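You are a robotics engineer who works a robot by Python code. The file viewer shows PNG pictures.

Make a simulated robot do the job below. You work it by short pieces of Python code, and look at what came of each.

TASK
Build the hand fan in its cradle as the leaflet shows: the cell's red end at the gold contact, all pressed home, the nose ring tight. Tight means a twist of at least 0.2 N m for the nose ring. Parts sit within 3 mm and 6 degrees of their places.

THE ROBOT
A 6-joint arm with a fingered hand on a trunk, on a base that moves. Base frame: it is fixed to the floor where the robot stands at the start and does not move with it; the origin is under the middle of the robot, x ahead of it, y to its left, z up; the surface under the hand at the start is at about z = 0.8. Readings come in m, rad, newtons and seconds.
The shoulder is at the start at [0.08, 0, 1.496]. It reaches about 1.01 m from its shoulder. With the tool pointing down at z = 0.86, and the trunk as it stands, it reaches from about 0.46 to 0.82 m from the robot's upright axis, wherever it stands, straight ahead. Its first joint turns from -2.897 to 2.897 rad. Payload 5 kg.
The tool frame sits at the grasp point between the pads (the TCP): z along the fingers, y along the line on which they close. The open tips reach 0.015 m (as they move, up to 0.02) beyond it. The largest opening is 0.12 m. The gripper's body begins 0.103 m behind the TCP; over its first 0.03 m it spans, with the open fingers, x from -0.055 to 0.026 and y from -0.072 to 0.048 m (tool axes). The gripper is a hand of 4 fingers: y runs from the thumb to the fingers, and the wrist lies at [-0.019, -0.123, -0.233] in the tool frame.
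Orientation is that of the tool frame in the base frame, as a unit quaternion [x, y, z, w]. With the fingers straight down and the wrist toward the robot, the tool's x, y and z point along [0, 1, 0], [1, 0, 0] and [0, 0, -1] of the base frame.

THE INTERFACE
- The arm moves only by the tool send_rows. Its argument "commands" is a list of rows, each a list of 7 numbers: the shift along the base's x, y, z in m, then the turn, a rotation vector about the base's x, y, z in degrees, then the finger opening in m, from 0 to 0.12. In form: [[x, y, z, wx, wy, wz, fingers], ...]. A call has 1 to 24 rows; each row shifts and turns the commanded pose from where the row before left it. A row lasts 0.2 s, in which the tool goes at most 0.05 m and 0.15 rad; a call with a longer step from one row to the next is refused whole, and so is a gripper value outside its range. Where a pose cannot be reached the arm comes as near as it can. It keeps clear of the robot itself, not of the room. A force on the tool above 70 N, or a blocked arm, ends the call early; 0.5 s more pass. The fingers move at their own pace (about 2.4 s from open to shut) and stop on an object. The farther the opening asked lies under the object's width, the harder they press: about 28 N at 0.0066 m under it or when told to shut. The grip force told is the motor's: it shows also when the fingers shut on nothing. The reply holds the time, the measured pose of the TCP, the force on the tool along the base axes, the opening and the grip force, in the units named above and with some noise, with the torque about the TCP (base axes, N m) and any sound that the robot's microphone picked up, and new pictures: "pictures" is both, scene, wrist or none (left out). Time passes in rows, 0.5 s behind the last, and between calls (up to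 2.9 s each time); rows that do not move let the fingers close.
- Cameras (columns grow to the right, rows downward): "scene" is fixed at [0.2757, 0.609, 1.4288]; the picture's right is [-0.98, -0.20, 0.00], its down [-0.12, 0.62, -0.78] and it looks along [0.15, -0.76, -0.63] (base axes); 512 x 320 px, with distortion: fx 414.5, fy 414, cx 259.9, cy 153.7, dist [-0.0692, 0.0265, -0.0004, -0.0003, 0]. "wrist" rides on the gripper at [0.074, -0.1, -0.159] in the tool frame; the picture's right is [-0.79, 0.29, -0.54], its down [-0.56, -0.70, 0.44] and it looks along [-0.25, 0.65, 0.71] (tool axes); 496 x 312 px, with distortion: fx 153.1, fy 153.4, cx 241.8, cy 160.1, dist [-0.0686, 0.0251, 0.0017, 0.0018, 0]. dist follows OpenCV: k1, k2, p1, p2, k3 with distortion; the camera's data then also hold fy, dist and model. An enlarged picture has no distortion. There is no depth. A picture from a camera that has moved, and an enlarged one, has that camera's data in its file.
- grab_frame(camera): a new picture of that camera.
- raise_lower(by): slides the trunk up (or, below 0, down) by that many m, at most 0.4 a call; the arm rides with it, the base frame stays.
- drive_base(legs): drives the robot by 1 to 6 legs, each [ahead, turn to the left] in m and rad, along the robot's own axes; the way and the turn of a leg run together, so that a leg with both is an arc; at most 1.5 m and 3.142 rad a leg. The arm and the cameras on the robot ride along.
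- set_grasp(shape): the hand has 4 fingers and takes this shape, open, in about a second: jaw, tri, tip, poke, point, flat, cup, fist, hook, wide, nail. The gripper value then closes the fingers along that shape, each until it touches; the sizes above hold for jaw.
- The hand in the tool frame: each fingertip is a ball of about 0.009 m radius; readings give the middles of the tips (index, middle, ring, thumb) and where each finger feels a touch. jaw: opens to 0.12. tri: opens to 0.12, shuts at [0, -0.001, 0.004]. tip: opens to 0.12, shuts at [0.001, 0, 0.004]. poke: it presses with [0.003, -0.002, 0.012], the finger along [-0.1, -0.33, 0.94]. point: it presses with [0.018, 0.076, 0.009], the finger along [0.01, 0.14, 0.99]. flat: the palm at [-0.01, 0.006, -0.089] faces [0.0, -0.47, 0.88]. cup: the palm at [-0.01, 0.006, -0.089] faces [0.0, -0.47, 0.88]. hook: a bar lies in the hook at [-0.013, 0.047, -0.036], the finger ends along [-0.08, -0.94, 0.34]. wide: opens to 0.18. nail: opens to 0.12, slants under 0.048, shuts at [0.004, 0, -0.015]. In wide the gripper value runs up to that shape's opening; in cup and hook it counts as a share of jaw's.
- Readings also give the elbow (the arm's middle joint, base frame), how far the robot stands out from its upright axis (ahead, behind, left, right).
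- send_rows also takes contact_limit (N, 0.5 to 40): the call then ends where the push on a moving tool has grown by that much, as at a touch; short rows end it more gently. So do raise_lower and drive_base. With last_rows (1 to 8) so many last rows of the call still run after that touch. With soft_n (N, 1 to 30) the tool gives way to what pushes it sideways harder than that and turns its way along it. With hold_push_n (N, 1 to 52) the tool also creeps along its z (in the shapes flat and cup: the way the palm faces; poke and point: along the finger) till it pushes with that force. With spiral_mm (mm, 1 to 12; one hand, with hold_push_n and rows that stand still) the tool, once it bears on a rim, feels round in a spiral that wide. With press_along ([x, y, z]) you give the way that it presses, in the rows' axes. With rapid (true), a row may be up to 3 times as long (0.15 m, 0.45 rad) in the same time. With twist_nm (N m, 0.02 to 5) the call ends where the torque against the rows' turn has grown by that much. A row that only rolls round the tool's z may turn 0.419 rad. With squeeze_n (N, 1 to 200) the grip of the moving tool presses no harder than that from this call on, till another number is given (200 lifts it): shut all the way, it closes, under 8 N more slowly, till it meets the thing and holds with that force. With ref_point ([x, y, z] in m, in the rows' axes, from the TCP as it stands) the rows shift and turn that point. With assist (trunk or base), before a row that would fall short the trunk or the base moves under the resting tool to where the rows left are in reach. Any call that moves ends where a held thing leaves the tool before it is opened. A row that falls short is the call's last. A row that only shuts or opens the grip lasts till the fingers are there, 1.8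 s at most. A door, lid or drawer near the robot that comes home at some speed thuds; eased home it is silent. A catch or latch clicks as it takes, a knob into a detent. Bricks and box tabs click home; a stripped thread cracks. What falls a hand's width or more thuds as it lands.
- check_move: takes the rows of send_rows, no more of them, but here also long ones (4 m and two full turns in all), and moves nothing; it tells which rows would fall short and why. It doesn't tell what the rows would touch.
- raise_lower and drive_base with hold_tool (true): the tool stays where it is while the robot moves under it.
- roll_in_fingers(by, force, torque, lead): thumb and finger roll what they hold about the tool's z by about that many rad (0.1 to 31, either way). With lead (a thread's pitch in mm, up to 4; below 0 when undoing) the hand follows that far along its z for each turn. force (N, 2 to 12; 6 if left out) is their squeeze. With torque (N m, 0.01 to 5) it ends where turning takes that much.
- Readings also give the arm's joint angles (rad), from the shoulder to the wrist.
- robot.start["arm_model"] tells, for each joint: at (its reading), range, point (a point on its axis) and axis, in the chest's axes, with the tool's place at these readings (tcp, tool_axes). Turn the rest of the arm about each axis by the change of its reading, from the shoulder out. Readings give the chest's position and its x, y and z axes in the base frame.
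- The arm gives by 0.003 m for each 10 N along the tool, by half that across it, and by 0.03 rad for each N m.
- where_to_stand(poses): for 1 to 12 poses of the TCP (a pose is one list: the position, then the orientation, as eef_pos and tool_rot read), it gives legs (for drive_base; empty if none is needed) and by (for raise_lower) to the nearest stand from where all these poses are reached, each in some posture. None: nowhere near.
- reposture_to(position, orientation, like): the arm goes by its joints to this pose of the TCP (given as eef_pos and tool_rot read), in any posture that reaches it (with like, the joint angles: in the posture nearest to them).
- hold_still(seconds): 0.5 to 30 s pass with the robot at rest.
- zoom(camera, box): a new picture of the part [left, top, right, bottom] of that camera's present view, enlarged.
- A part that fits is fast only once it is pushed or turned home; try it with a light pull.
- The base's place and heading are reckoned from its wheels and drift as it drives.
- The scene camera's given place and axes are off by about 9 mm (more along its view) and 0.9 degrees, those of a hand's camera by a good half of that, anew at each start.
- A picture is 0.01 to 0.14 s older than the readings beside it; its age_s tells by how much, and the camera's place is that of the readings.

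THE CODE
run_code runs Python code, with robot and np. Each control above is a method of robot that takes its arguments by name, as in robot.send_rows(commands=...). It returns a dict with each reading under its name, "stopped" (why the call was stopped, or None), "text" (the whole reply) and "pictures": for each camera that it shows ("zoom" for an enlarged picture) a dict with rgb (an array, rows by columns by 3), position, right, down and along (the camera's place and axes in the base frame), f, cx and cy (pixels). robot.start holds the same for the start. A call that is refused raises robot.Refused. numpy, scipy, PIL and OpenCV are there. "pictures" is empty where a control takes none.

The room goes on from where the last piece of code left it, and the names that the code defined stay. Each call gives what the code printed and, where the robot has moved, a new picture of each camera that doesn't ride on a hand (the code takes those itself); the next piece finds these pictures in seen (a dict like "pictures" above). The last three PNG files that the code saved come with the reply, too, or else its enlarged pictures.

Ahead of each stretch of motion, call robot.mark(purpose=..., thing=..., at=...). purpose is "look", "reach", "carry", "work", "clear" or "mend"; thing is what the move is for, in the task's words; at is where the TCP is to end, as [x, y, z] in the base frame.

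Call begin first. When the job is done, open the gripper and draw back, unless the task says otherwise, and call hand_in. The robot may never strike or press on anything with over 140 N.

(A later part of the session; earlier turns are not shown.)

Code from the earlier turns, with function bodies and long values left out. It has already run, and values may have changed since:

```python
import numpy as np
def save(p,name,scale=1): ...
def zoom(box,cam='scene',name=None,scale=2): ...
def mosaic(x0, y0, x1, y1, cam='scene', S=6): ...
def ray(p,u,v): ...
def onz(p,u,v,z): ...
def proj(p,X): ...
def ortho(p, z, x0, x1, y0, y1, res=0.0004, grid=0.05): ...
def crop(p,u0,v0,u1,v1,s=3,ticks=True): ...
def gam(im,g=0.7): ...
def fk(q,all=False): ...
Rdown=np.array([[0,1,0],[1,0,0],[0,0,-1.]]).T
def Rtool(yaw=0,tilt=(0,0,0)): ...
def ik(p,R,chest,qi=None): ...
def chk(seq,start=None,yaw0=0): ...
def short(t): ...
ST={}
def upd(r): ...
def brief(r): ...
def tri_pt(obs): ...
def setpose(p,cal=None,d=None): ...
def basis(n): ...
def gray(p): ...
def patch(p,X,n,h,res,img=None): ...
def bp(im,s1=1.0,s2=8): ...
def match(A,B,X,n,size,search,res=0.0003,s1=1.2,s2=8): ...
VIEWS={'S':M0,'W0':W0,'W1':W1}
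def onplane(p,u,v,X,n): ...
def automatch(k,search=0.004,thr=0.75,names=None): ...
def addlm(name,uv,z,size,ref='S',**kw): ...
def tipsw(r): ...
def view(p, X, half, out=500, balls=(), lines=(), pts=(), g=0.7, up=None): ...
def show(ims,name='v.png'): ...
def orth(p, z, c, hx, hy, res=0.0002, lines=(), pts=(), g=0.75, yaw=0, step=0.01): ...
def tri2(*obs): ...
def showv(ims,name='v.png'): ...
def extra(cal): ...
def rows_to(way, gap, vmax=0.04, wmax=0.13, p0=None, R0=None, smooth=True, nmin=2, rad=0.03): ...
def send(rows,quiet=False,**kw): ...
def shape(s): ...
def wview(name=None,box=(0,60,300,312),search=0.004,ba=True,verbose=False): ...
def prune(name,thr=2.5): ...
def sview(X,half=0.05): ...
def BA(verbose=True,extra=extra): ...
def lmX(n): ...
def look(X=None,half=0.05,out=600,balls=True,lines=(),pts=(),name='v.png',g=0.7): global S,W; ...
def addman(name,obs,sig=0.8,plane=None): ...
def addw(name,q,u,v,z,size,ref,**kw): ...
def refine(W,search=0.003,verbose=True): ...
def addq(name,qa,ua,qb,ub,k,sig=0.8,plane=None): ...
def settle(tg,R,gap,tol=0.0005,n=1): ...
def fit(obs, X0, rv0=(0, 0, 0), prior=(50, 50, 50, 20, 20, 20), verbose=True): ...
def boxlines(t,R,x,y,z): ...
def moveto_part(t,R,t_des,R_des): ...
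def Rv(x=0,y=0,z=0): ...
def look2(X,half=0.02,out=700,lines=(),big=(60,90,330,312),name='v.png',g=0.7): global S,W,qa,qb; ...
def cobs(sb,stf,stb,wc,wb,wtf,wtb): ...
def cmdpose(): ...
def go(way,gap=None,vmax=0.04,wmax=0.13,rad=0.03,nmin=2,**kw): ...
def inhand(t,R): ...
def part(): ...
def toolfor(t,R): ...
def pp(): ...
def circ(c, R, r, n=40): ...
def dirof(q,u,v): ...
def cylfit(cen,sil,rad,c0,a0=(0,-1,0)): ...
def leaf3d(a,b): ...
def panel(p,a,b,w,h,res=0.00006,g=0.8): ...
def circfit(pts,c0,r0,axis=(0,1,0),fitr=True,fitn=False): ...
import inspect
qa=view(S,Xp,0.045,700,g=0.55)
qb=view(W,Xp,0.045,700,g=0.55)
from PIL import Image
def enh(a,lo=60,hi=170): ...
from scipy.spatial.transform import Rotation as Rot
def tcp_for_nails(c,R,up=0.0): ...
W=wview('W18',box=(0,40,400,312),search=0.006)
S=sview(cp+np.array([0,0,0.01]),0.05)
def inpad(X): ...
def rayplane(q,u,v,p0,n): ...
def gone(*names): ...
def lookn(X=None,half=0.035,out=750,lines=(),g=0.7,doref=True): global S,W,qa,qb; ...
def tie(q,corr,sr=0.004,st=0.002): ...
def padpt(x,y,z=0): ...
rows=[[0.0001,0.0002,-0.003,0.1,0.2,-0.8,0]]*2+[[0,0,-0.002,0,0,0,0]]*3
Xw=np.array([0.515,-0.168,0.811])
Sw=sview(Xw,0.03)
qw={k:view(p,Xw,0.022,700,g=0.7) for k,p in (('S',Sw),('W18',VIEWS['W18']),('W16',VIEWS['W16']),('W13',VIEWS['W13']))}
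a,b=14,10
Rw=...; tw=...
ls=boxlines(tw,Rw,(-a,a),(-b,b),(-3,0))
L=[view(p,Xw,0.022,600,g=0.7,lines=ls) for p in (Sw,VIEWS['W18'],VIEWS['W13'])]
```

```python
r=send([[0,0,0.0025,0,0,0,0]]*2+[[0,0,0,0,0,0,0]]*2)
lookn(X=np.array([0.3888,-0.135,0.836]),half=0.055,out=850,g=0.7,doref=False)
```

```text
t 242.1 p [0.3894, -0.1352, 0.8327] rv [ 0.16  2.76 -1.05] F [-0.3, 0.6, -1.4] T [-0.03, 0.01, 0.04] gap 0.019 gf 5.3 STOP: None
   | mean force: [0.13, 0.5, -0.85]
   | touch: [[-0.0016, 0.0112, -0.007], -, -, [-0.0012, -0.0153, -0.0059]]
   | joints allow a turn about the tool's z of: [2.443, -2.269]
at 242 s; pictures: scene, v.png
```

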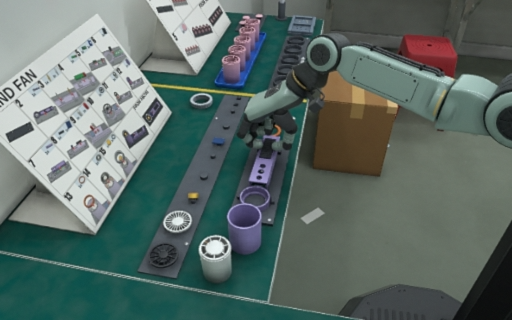

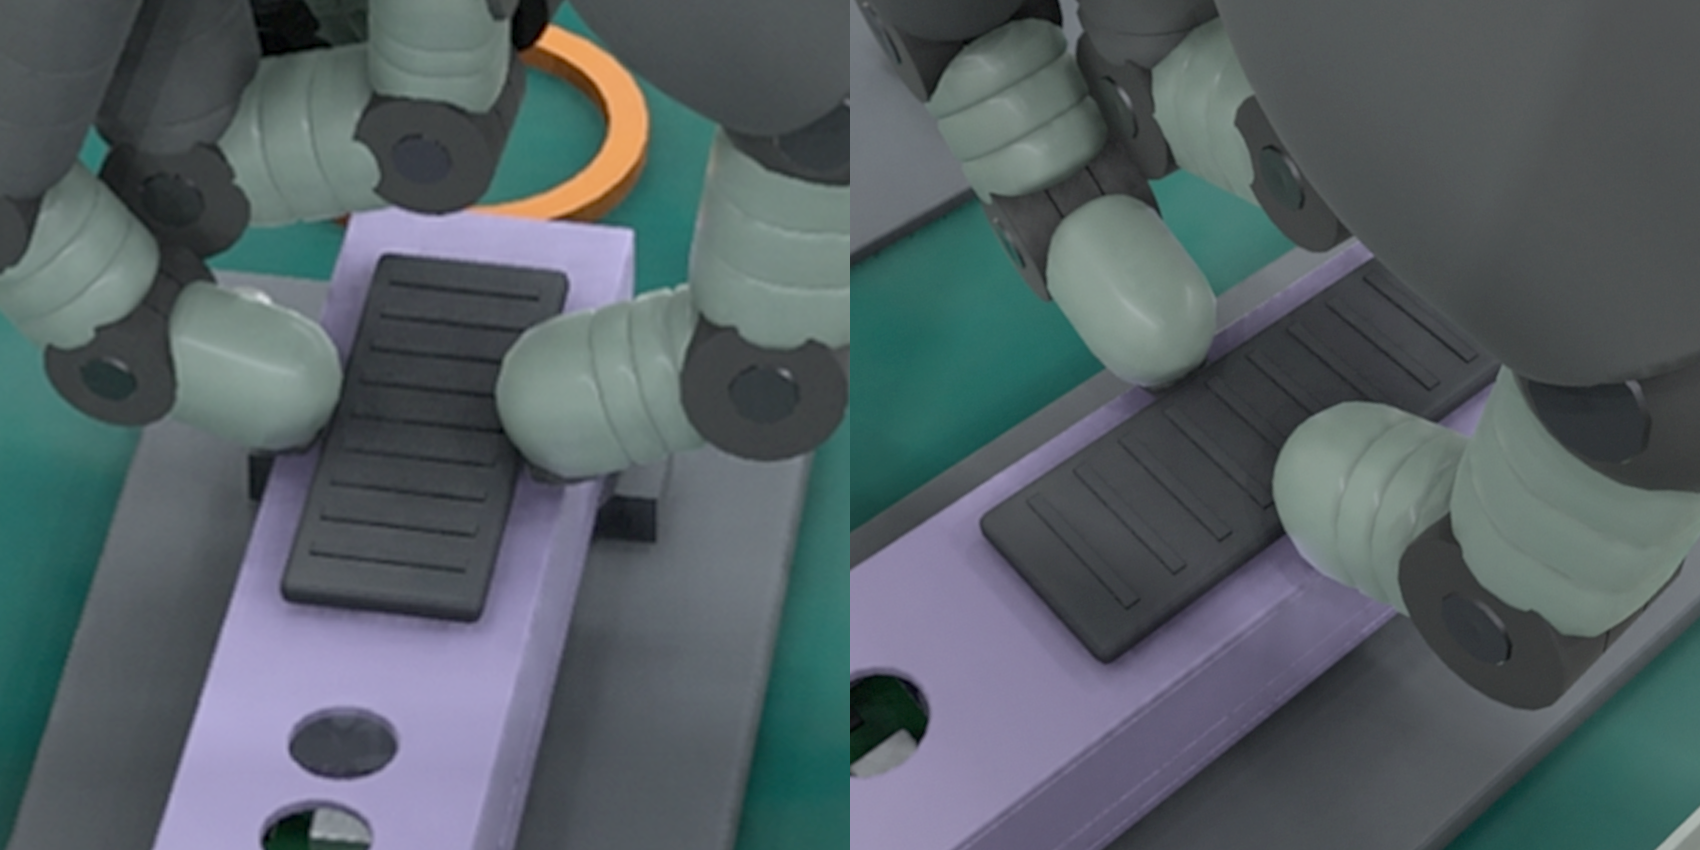

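```python
robot.mark(purpose='clear',thing='grip pad',at=[0.40,-0.14,0.85])
r=send([[0.0003,0,-0.002,0,0,0,0],[0,0,0,0,0,0,0.032]])
robot.mark(purpose='reach',thing='window',at=[0.5128,-0.171,0.808])
R0=Rdown
r=go([np.array([0.39,-0.136,0.85]),np.array([0.50,-0.168,0.848]),(np.array([0.5128,-0.171,0.820]),R0)],gap=0.035,nmin=7)
pe=np.array(r['eef_pos']); d=np.array([0.5128,-0.171,0.8085])-pe; print(d)
r=send([[*(d/3),0,0,0,0.035]]*3+[[0,0,0,0,0,0,0.035]],contact_limit=2)
lookn(X=tw+np.array([0,0,0.003]),half=0.032,g=0.7)
```

```text
t 243.4 p [0.3898, -0.136, 0.8301] rv [ 0.16  2.75 -1.13] F [0.1, -1.0, 0.2] T [0.01, 0.03, -0.03] gap 0.032 gf 0.0 STOP: None
   | joints allow a turn about the tool's z of: [2.443, -2.269]
t 245.3 p [0.5141, -0.1727, 0.8207] rv [ 0.16  0.   -0.08] F [-1.3, -0.6, -0.2] T [-0.04, -0.01, 0.02] gap 0.0351 gf 0.1 STOP: None
   | joints allow a turn about the tool's z of: [2.269, -1.396]
[-0.0013  0.0017 -0.0122]
t 246.3 p [0.5123, -0.1681, 0.8082] rv [ 0.24 -0.08 -0.08] F [-0.8, 1.1, 0.5] T [0.0, 0.01, -0.02] gap 0.0351 gf 0.1 STOP: None
   | joints allow a turn about the tool's z of: [2.269, -1.222]
refine 13 d [ 0.02  0.12  0.72 -0.25  1.45 -1.84] err med 0.32 max 2.39 ['stripC', 'stripD', 'crA', 'mat5']
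at 246 s; pictures: scene, v.png
```

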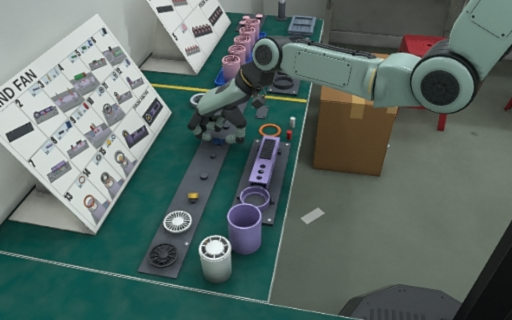

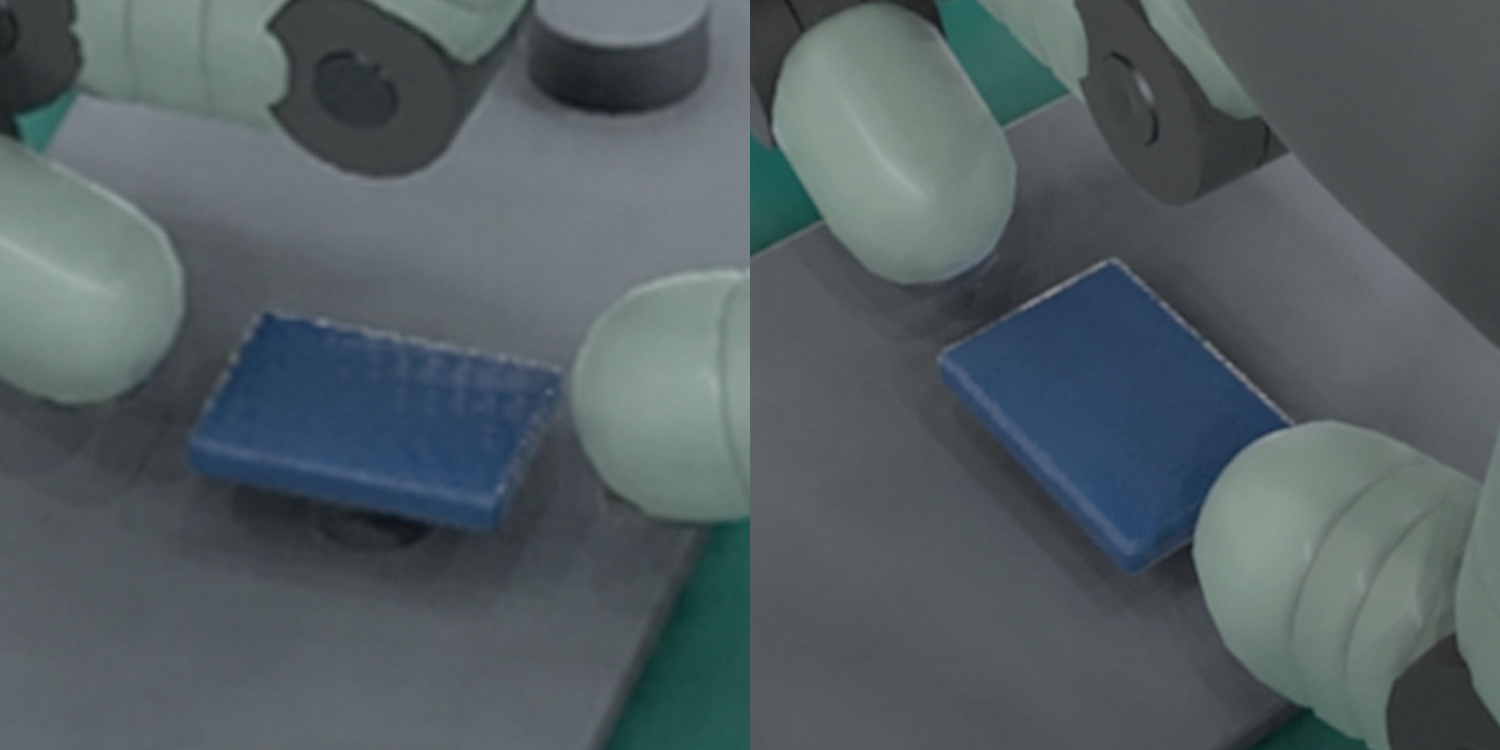

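```python
def wp(x,y,z=0): return tw+np.array([x,y,z])*1e-3
qb2=tie(qb,[(wp(14,10),934-750,353),(wp(14,-10),1115-750,255),(wp(-14,10),1133-750,549)])
qa2=tie(qa,[(wp(14,-10),265,310),(wp(-14,-10),566,368),(wp(14,10),187,441),(wp(-14,10),500,501)])
bi=tri2((qa2,84,300),(qb2,918-750,183)); bt=tri2((qa2,690,400),(qb2,1311-750,545))
print(np.round((bi[0]-tw)*1e3,1),bi[1],np.round((bt[0]-tw)*1e3,1),bt[1])
print(r['fingertips'])
```

```text
tie [-0.08 -0.18 -0.25] [-1.58  1.49  0.94] [ 2.4 -0.8 -0.4 -1.9 -1.9  2.5]
tie [-0.01 -0.15 -0.07] [-0.95  2.53  0.99] [-3.3 -2.3  4.  -0.1 -0.1  0.2 -0.6  2.3]
[25.6  3.4  7.8] 0.16 [-28.5   3.7  10.2] 0.4
[[0.0023, 0.0279, -0.0154], [-0.0111, -0.0043, -0.0558], [-0.033, -0.0076, -0.0667], [0.0017, -0.0274, -0.0165]]
at 246 s; pictures: none, as the robot has not moved
```

```python
a,b=13.7,9.7
tw2,Rw2=fit([(qa,265,310,(a,-b,0)),(qa,566,368,(-a,-b,0)),(qa,187,441,(a,b,0)),(qa,500,501,(-a,b,0)),(qb,184,353,(a,b,0)),(qb,365,255,(a,-b,0)),(qb,383,549,(-a,b,0))],tw,prior=(50,50,50,1,1,20))
bi=tri2((qa,84,300),(qb,918-750,183)); bt=tri2((qa,690,400),(qb,1311-750,545))
print(np.round((bi[0]-tw2)*1e3,1),bi[1],np.round((bt[0]-tw2)*1e3,1),bt[1])
ls=[circ(bi[0],np.c_[qa['right'],qa['down'],qa['along']],8.5),circ(bt[0],np.c_[qa['right'],qa['down'],qa['along']],9.9),circ(bi[0],np.c_[qb['right'],qb['down'],qb['along']],8.5),circ(bt[0],np.c_[qb['right'],qb['down'],qb['along']],9.9)]
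X=tw+np.array([0,0,0.003])
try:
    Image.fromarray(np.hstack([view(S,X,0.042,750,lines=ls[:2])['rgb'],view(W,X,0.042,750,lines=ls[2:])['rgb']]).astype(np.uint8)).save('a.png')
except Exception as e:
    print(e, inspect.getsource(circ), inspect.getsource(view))
```

```text
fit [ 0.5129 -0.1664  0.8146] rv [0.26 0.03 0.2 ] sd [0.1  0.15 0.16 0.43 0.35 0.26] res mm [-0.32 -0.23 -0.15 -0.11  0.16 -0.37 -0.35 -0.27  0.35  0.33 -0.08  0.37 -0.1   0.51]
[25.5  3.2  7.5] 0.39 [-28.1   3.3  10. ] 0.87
at 246 s; pictures: a.png
```

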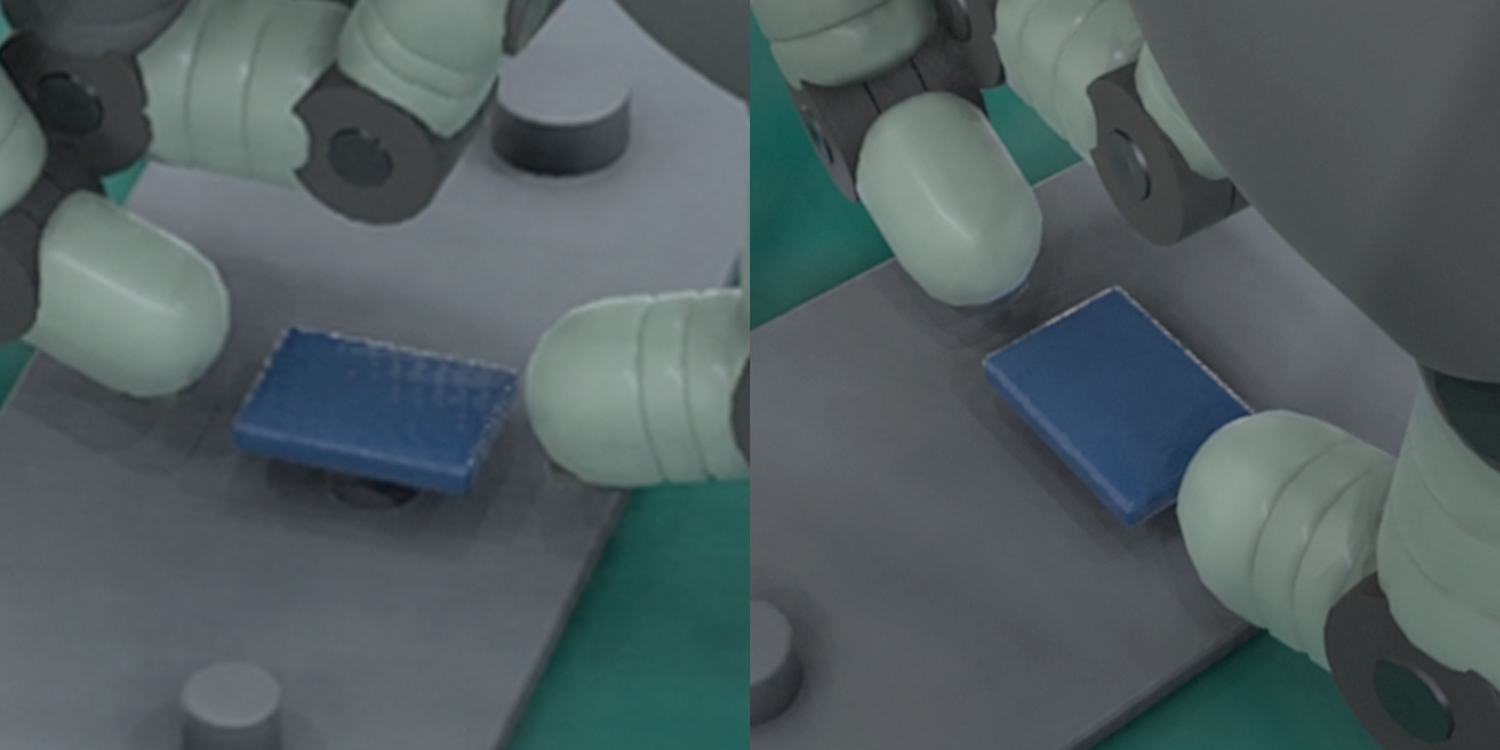

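```python
r=send([[0.0007,-0.0025,-0.0016,0,0,0,0.030],[0,0,0,0,0,0,0.030],[0,0,0,0,0,0,0.0],[0,0,0,0,0,0,0.0],[0,0,0,0,0,0,0.0]],squeeze_n=5)
print(r['fingertips'])
lookn(X=tw+np.array([0,0,0.003]),half=0.032,g=0.7,doref=False)
```

```text
t 248.4 p [0.5125, -0.1719, 0.8075] rv [ 0.24 -0.08 -0.08] F [0.4, -0.5, 0.9] T [0.02, 0.01, 0.02] gap 0.0208 gf 4.5 STOP: None
   | mean force: [-0.25, -0.11, 0.14]
   | touch: [[0.0004, 0.0128, -0.0079], -, -, [-0.0014, -0.0148, -0.007]]
   | joints allow a turn about the tool's z of: [2.094, -1.222]
[[0.004, 0.0184, -0.0133], [-0.0116, -0.0043, -0.0648], [-0.033, -0.007, -0.0738], [0.0028, -0.0222, -0.0158]]
at 248 s; pictures: scene, v.png
```

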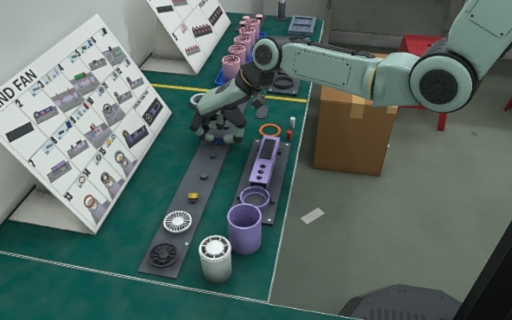

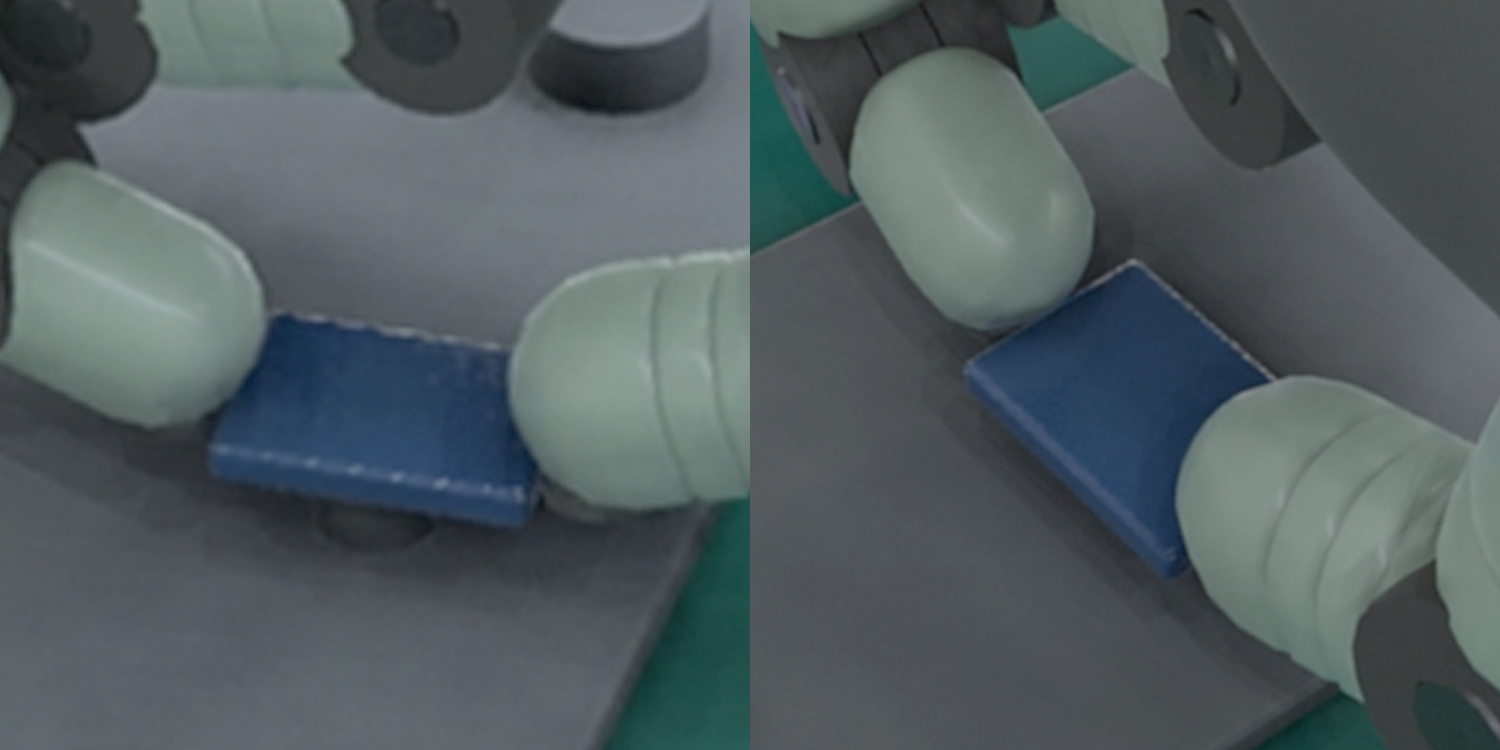

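```python
robot.mark(purpose='carry',thing='window',at=[0.3905,-0.043,0.8295])
r=send([[0,0,0.004,0,0,0,0],[0,0,0.008,0,0,0,0],[0,0,0.008,0,0,0,0]])
if r['finger_gap']>0.015:
    r=go([np.array([0.50,-0.16,0.85]),np.array([0.405,-0.058,0.854]),(np.array([0.3895,-0.043,0.838]),Rv(0,1.0,0)@Rdown)],gap=0,vmax=0.03,nmin=8)
    r=send([[0,0,0,0,0,0,0]])
lookn(X=np.array([0.3888,-0.04,0.838]),half=0.036,out=850,g=0.7)
```

```text
t 249.4 p [0.5119, -0.172, 0.8256] rv [ 0.16 -0.16 -0.16] F [0.6, -0.1, 0.3] T [-0.05, 0.0, -0.02] gap 0.0206 gf 5.4 STOP: None
   | touch: [[-0.0014, 0.0135, -0.0068], -, -, [-0.0022, -0.0145, -0.0067]]
   | joints allow a turn about the tool's z of: [2.269, -1.396]
t 251.5 p [0.3911, -0.043, 0.8404] rv [-0.08  0.89  0.  ] F [0.6, -0.8, 0.6] T [0.0, 0.01, -0.02] gap 0.0206 gf 4.4 STOP: None
   | touch: [[-0.0012, 0.0127, -0.007], -, -, [-0.0022, -0.0144, -0.0056]]
   | joints allow a turn about the tool's z of: [2.094, -2.094]
t 251.8 p [0.3914, -0.0433, 0.8404] rv [0.   0.97 0.  ] F [0.5, 0.4, 0.2] T [0.03, 0.01, 0.02] gap 0.0206 gf 4.7 STOP: None
   | mean force: [0.16, 0.0, -0.18]
   | touch: [[-0.0014, 0.0127, -0.0073], -, -, [-0.0021, -0.0156, -0.0053]]
   | joints allow a turn about the tool's z of: [2.094, -2.094]
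refine 38 d [ 0.48  0.27  0.06  0.99 -1.45 -0.45] err med 0.26 max 1.85 ['crB', 'crC', 'mat4', 'mat20', 'c_s1', 'c_s2', 'c_s3', 'c_k1', 'c_k2', 'c_k3']
at 252 s; pictures: scene, v.png
```

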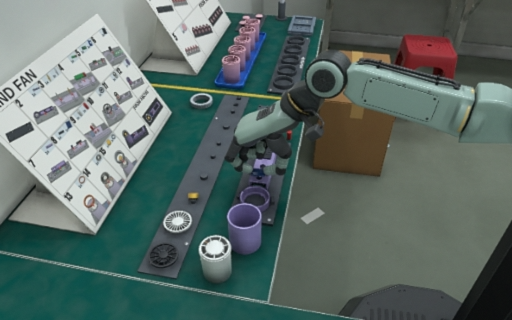

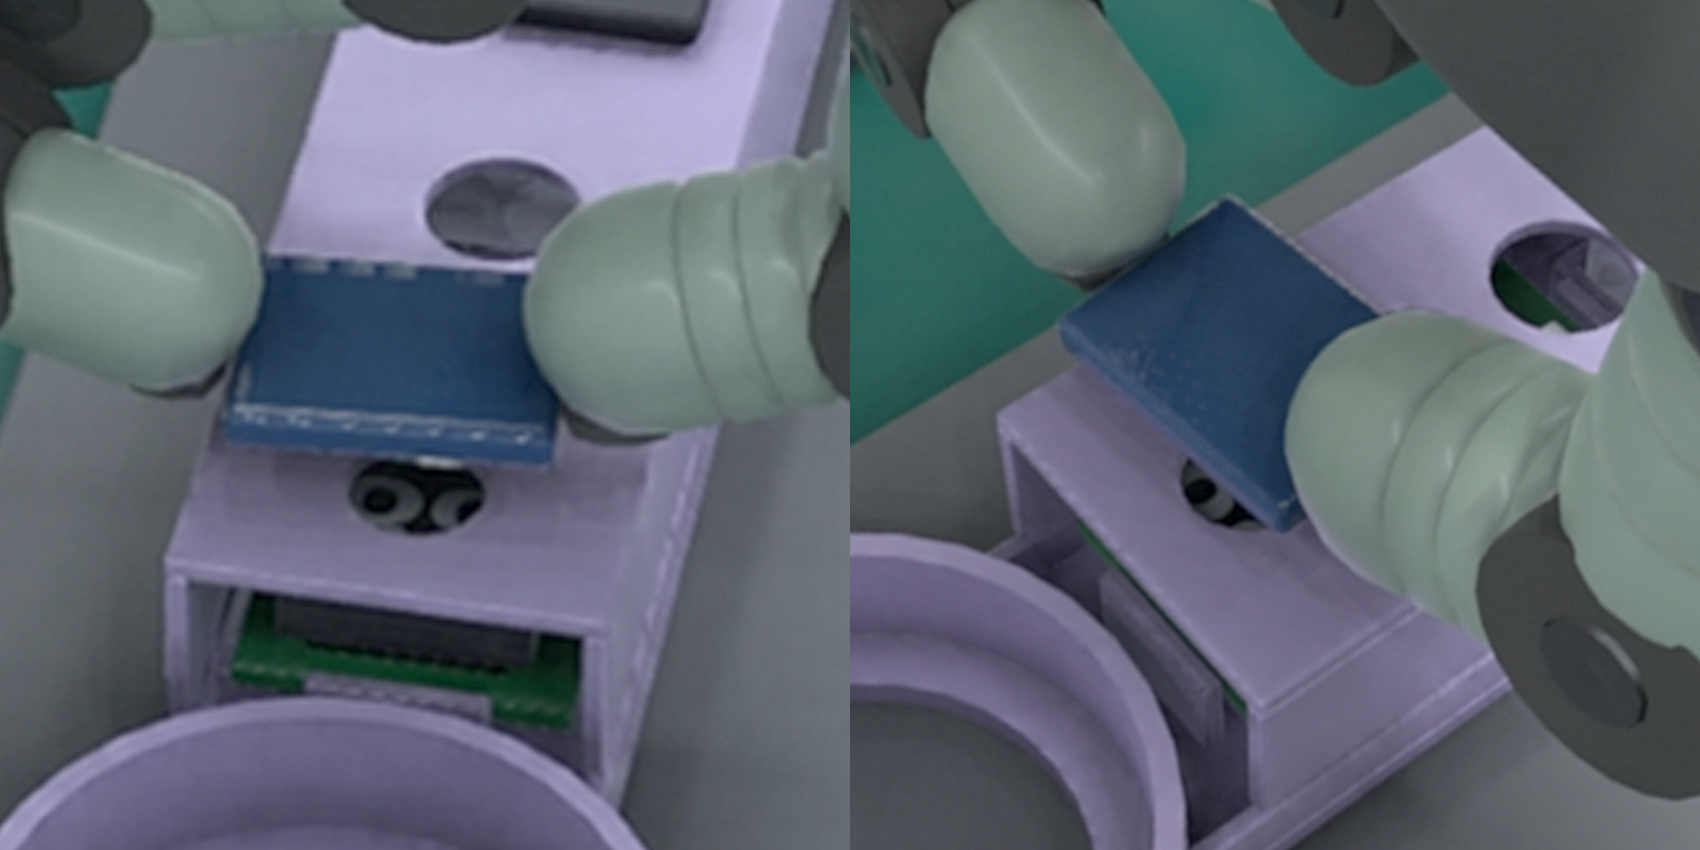

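```python
a,b=13.8,9.8
tw2,Rw2=fit([(qa,266,254,(a,-b,0)),(qa,222,413,(a,b,0)),(qa,556,434,(-a,b,0)),(qa,520,270,(a,-b,0),(-a,-b,0)),(qb,207,320,(a,b,0)),(qb,379,192,(a,-b,0)),(qb,436,506,(-a,b,0)),(qb,525,313,(a,-b,0),(-a,-b,0))],(0.389,-0.038,0.846))
tc,Rc=fit([(qa,164,560,(19,0,0)),(qa,609,620,(-19,0,0)),(qb,147,412,(19,0,0)),(qb,410,709,(-19,0,0)),(qa,335,33,(19,0,0),(19,-159,0)),(qa,764,20,(-19,0,0),(-19,-159,0)),(qb,630,129,(19,0,0),(19,-159,0))],(0.3888,-0.023,0.833),prior=(50,50,50,0.3,0.3,1))
goal=tc+Rc@np.array([0,-0.014,0.003]); print('goal',goal, 'delta',(goal-tw2)*1e3, Rot.from_matrix(Rc@Rw2.T).as_rotvec(degrees=True))
```

```text
fit [ 0.3903 -0.0391  0.8479] rv [-1.53  1.82  3.84] sd [0.1  0.14 0.17 0.48 0.43 0.28] res mm [-0.54 -0.01  0.43 -0.04 -0.05 -0.09 -0.02 -0.09 -0.2   0.21  0.35 -0.3   0.39 -0.41]
fit [ 0.389  -0.0239  0.8334] rv [ 0.4   0.11 -0.01] sd [0.11 0.15 0.2  0.25 0.23 0.11] res mm [-0.03  0.19 -0.08  0.16 -0.26  0.06  0.42 -0.32 -0.19  0.54 -0.31]
goal [ 0.389  -0.0379  0.8363] delta [ -1.2173   1.1871 -11.6091] [ 1.925  -1.6958 -3.8549]
at 252 s; pictures: none, as the robot has not moved
```

```python
ref=(tw2-np.array(r['eef_pos'])).tolist()
rows=[[-0.0003,0.0002,-0.003,0.4,-0.45,-1.2,0]]*3+[[0,0,-0.002,0,0,0,0]]*3
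r=send(rows,contact_limit=3,ref_point=ref)
lookn(X=np.array([0.3888,-0.04,0.836]),half=0.036,out=850,g=0.7)
```

```text
t 253.3 p [0.3902, -0.0411, 0.8304] rv [ 1.05 -0.41 -3.56] F [-0.5, 2.7, -0.6] T [0.01, -0.03, 0.03] gap 0.0206 gf 4.6 STOP: stopped in row 5: the force on the tool changed by as much as was asked; the commanded pose now lies on the row's line, as far along as the tool got
   | touch: [[0.0001, 0.0125, -0.0076], -, -, [-0.0011, -0.0144, -0.0068]]
   | joints allow a turn about the tool's z of: [2.094, -2.269]
   | heard: snap
   | stopped in row 5: the force on the tool changed by as much as was asked; the commanded pose now lies on the row's line, as far along as the tool got
refine 29 d [-0.33 -0.28 -0.14 -1.36  0.24 -2.07] err med 0.23 max 2.02 ['crB', 'crC', 'c_s1', 'c_s2', 'c_s3', 'c_k1', 'c_k2', 'c_k3']
at 253 s; pictures: scene, v.png
```

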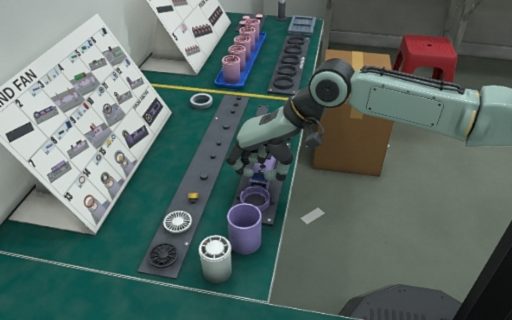

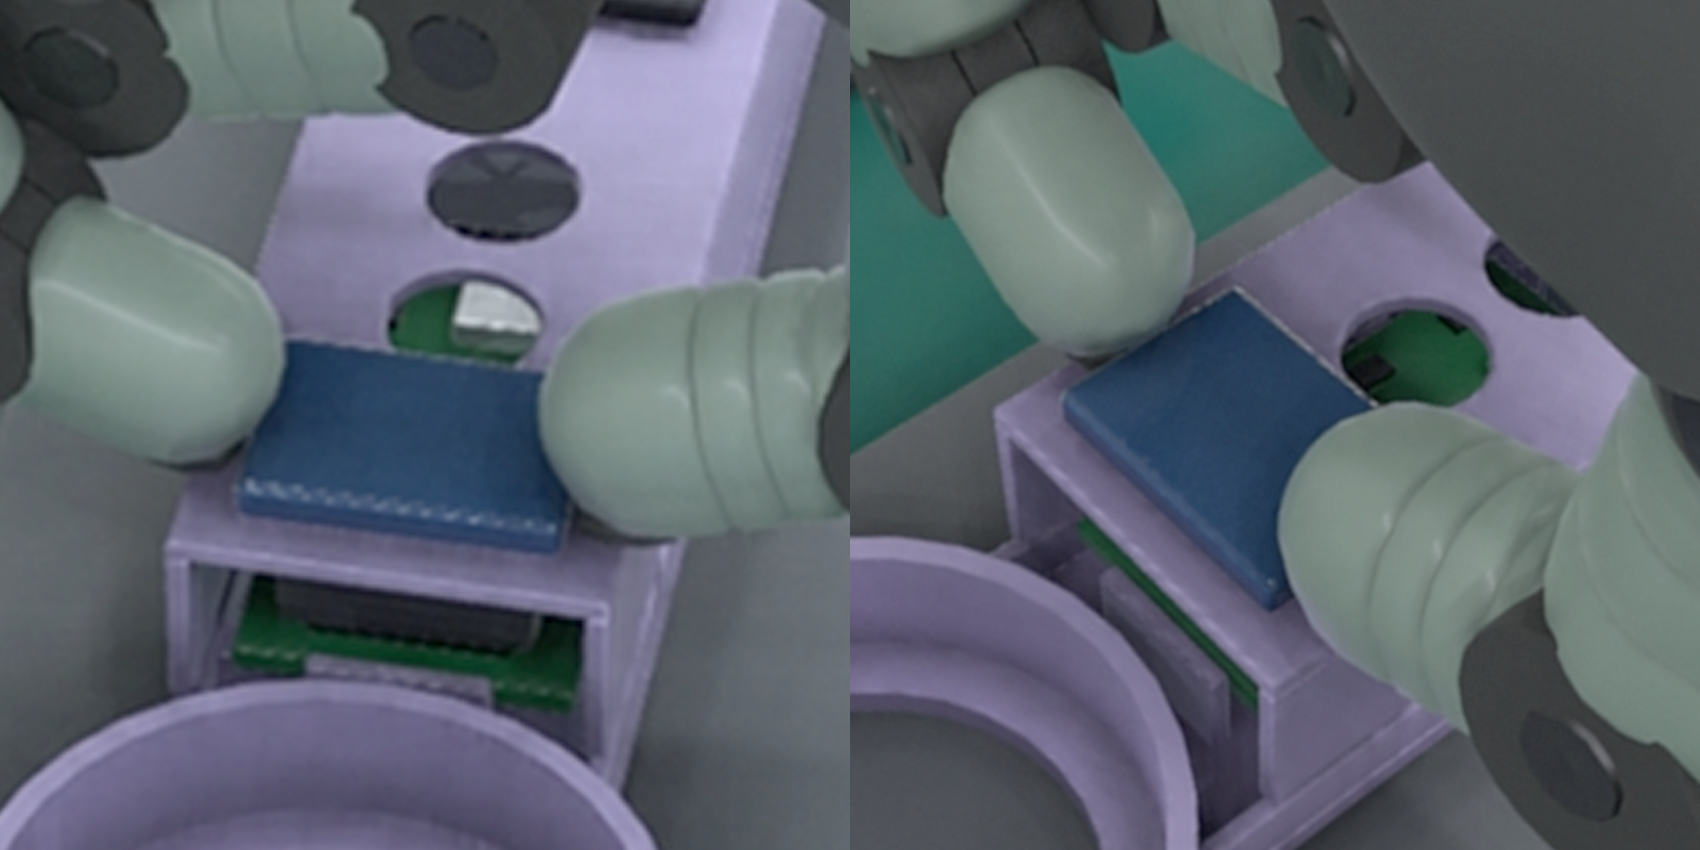

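```python
robot.mark(purpose='work',thing='window',at=[0.3902,-0.0411,0.830])
r=send([[0,0,0,0,0,0,0]]*3,hold_push_n=5)
r=send([[0,0,0.0022,0,0,0,0]]*2+[[0,0,0,0,0,0,0]]*2)
lookn(X=np.array([0.3888,-0.04,0.836]),half=0.036,out=600,g=0.7,doref=False)
Xr=np.array([0.355,-0.22,0.81]);Xwb=np.array([0.354,-0.275,0.812])
ims=[]
for k in ['S','W1','W5','W8','W12','W16','W18','W6']:
    ims.append(view(VIEWS[k],(Xr+Xwb)/2,0.05,400)['rgb'])
Image.fromarray(np.vstack([np.hstack(ims[:4]),np.hstack(ims[4:])]).astype(np.uint8)).save('b.png')
```

```text
t 254.1 p [0.3902, -0.0414, 0.8299] rv [ 0.97 -0.65 -3.56] F [-0.8, 4.1, 5.7] T [-0.02, 0.0, 0.04] gap 0.0212 gf 5.1 STOP: None
   | mean force: [0.4, 3.73, 3.94]
   | touch: [[-0.0003, 0.0135, -0.0072], -, -, [-0.0006, -0.0141, -0.0068]]
   | joints allow a turn about the tool's z of: [2.269, -2.269]
t 255.0 p [0.3898, -0.0419, 0.8313] rv [ 0.97 -0.32 -3.56] F [-1.0, 3.6, -0.2] T [-0.02, -0.05, 0.0] gap 0.0206 gf 4.5 STOP: None
   | mean force: [0.06, 2.75, -0.1]
   | touch: [[0.0007, 0.0133, -0.007], -, -, [-0.0006, -0.0145, -0.0069]]
   | joints allow a turn about the tool's z of: [2.094, -2.269]
at 255 s; pictures: scene, v.png, b.png
```

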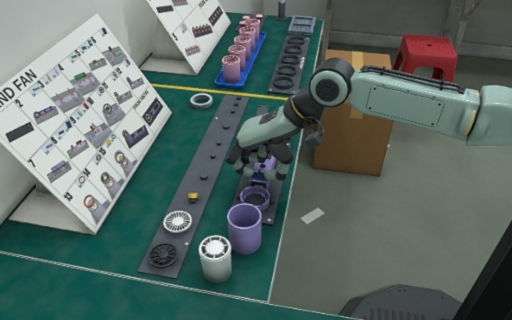

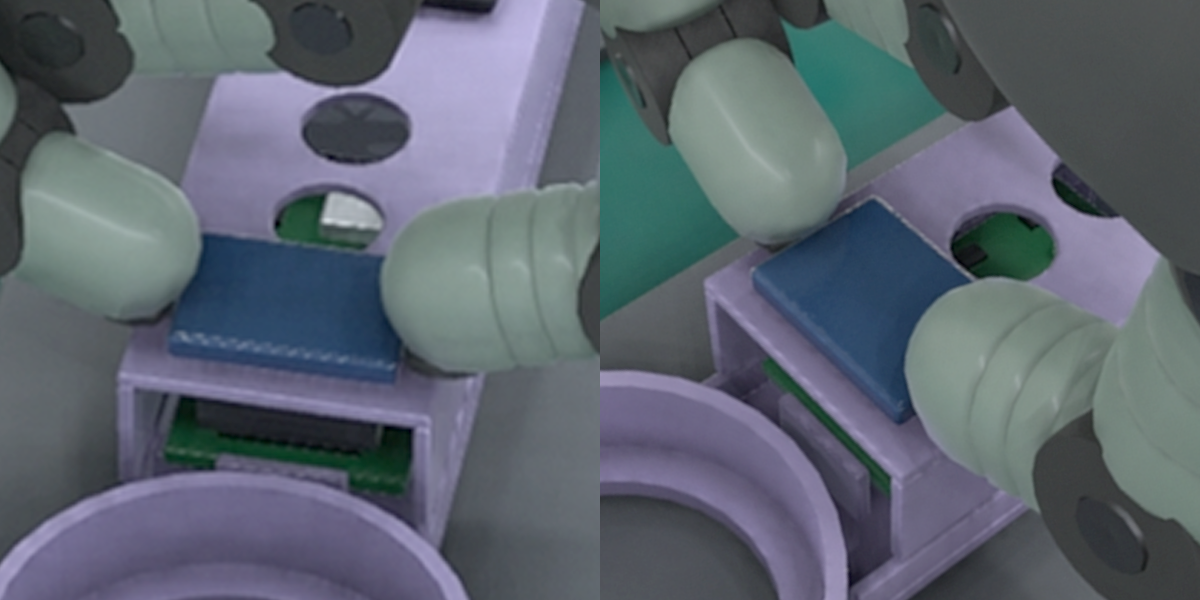

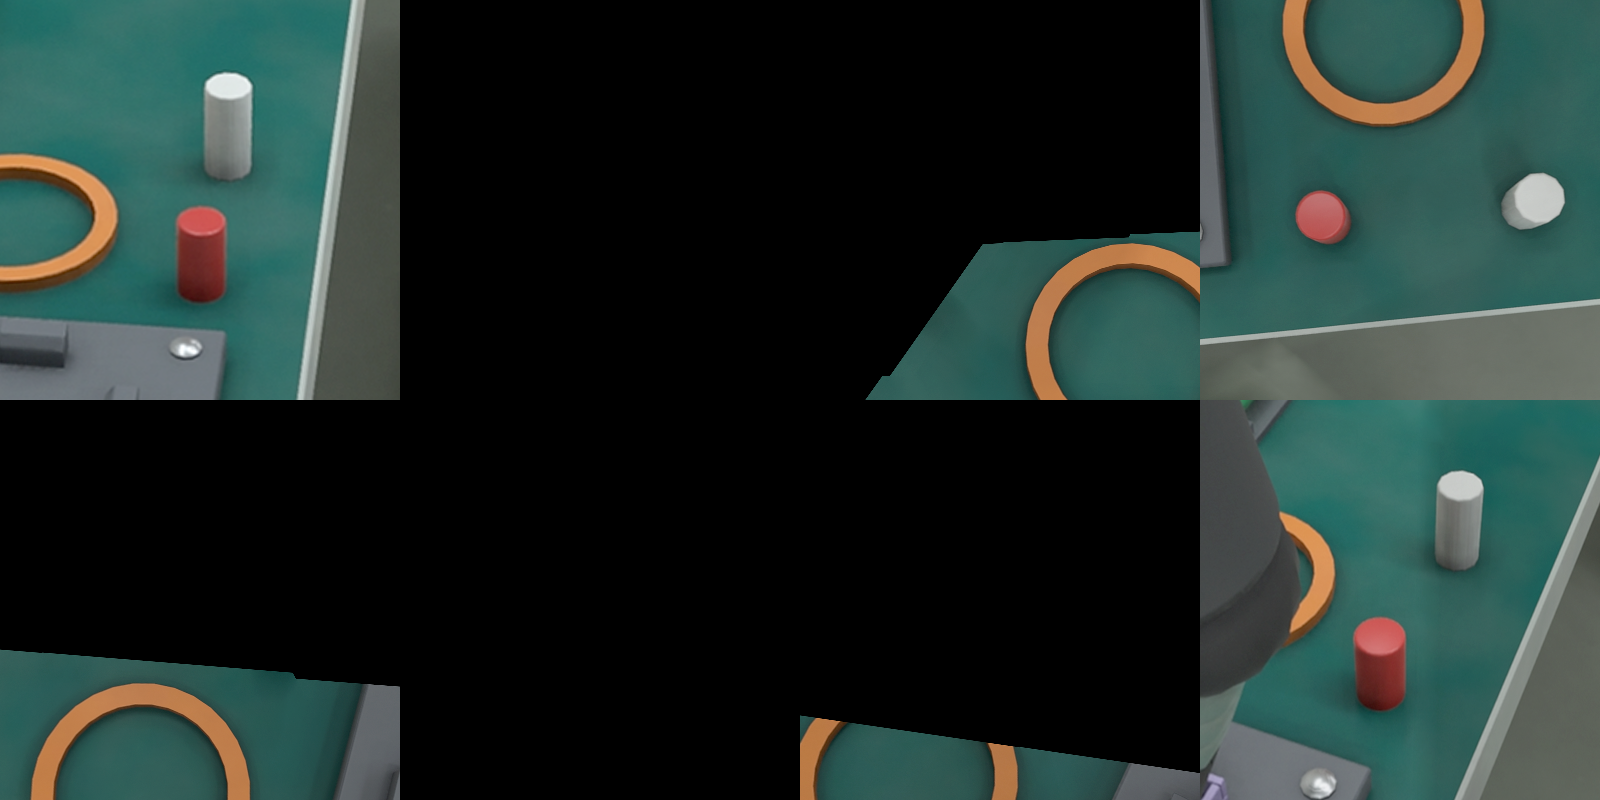

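```python
qs={(k,n):view(VIEWS[k],X,0.02,500) for k in ['S','W8','W6'] for n,X in (('r',Xr),('w',Xwb))}
Image.fromarray(np.vstack([np.hstack([qs[(k,n)]['rgb'] for k in ['S','W8','W6']]) for n in 'rw']).astype(np.uint8)).save('b.png')
```

```text
at 255 s; pictures: b.png
```

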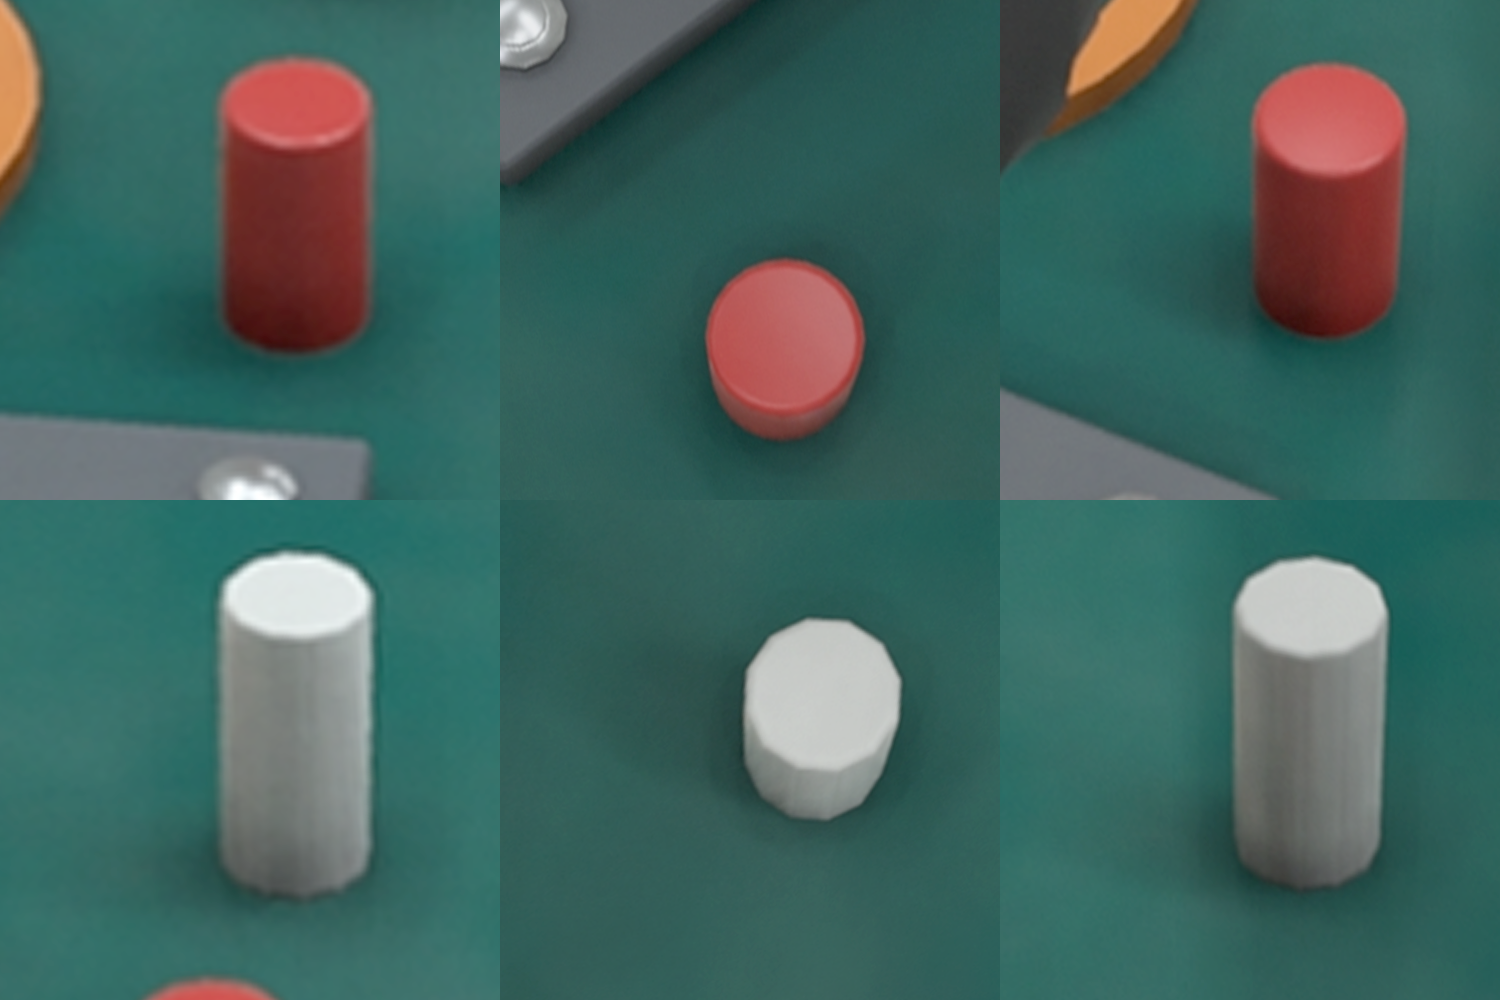

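```python
tr=tri2((qs[('S','r')],296,104),(qs[('W8','r')],285,336),(qs[('W6','r')],330,120)); twb=tri2((qs[('S','w')],297,95),(qs[('W8','w')],323,194),(qs[('W6','w')],311,107))
br=tri2((qs[('S','r')],296,308),(qs[('W8','r')],283,369),(qs[('W6','r')],326,284)); bw=tri2((qs[('S','w')],296,352),(qs[('W8','w')],315,252),(qs[('W6','w')],308,340))
print(tr,br,twb,bw)
tr=tr[0];twb=twb[0]
Rb=Rv(0,-3,0)@Rdown
offb=np.array([-0.0008,0.005,0.0151])
pg=twb+np.array([0,0,-0.003])-offb; print(pg)
print(robot.check_move(commands=[[*(np.array([pg[0],pg[1],0.86])-ST['p']),0,-3,3.5,0.026],[0,0,pg[2]-0.86,0,0,0,0.026]])['text'])
robot.mark(purpose='clear',thing='window',at=[0.389,-0.045,0.853])
r=send([[0,0.001,0,0,0,0,0.033]])
robot.mark(purpose='reach',thing='white button',at=pg.tolist())
r=go([np.array([0.3895,-0.043,0.856]),np.array([pg[0]+0.003,pg[1]+0.02,0.856]),(pg+np.array([0,0,0.022]),Rb)],gap=0.028,nmin=8)
d=pg+np.array([0,0,0.001])-np.array(r['eef_pos']); print(d)
lookn(X=twb+np.array([0,0,0.005]),half=0.035,g=0.8)
```

```text
(array([ 0.3521, -0.228 ,  0.8189]), np.float64(0.19)) (array([ 0.352 , -0.2282,  0.7981]), np.float64(0.22)) (array([ 0.3506, -0.2799,  0.824 ]), np.float64(0.09)) (array([ 0.3506, -0.2798,  0.7987]), np.float64(0.18))
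[ 0.3514 -0.2849  0.8059]
every row is in reach
fingertips at the last pose, as now bent (base frame): [[0.369, -0.281, 0.822], [0.343, -0.298, 0.873], [0.339, -0.32, 0.881], [0.328, -0.283, 0.821]]
t 256.4 p [0.3888, -0.0424, 0.8311] rv [ 0.97 -0.32 -3.56] F [-0.2, 1.5, 0.0] T [-0.01, 0.01, 0.01] gap 0.0328 gf 0.0 STOP: None
   | joints allow a turn about the tool's z of: [2.094, -2.269]
t 258.8 p [0.3516, -0.2861, 0.83] rv [ 0.24 -3.   -0.16] F [-0.9, -0.5, -0.2] T [-0.02, -0.03, 0.04] gap 0.0275 gf 0.0 STOP: None
   | joints allow a turn about the tool's z of: [3.491, -2.269]
[-0.0002  0.0012 -0.0231]
refine 6 d [-0.17  0.51  0.01  0.06 -0.48 -1.31] err med 0.34 max 1.51 ['crA', 'crB', 'c_s3', 'c_k3']
at 259 s; pictures: scene, v.png
```

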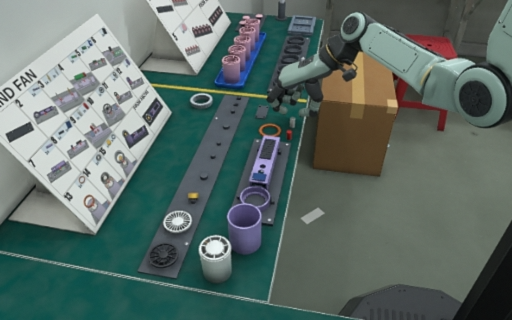

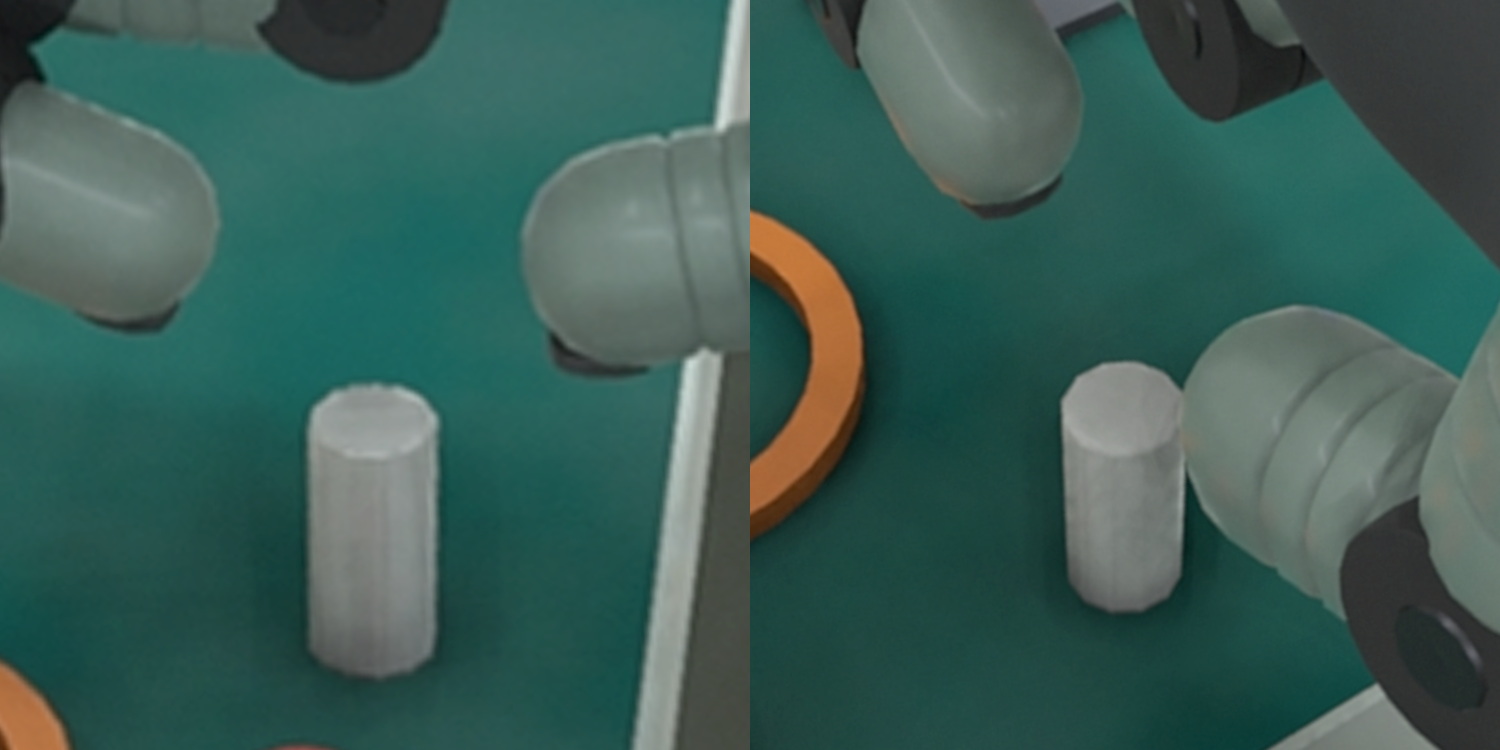

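```python
bi=tri2((qa,126,228),(qb,238,112)); bt=tri2((qa,632,255),(qb,542,416)); tb=tri2((qa,374,421),(qb,373,408))
print(tb,np.round((bi[0]-tb[0])*1e3,1),bi[1],np.round((bt[0]-tb[0])*1e3,1),bt[1]); print(r['fingertips'])
```

```text
(array([ 0.3508, -0.2798,  0.8239]), np.float64(0.11)) [23.2 -0.5 20. ] 0.24 [-23.4  -0.8  20.2] 0.81
[[0.0046, 0.0225, -0.0152], [-0.0111, -0.0042, -0.0565], [-0.0333, -0.0085, -0.0657], [0.0027, -0.0241, -0.0156]]
at 259 s; pictures: none, as the robot has not moved
```

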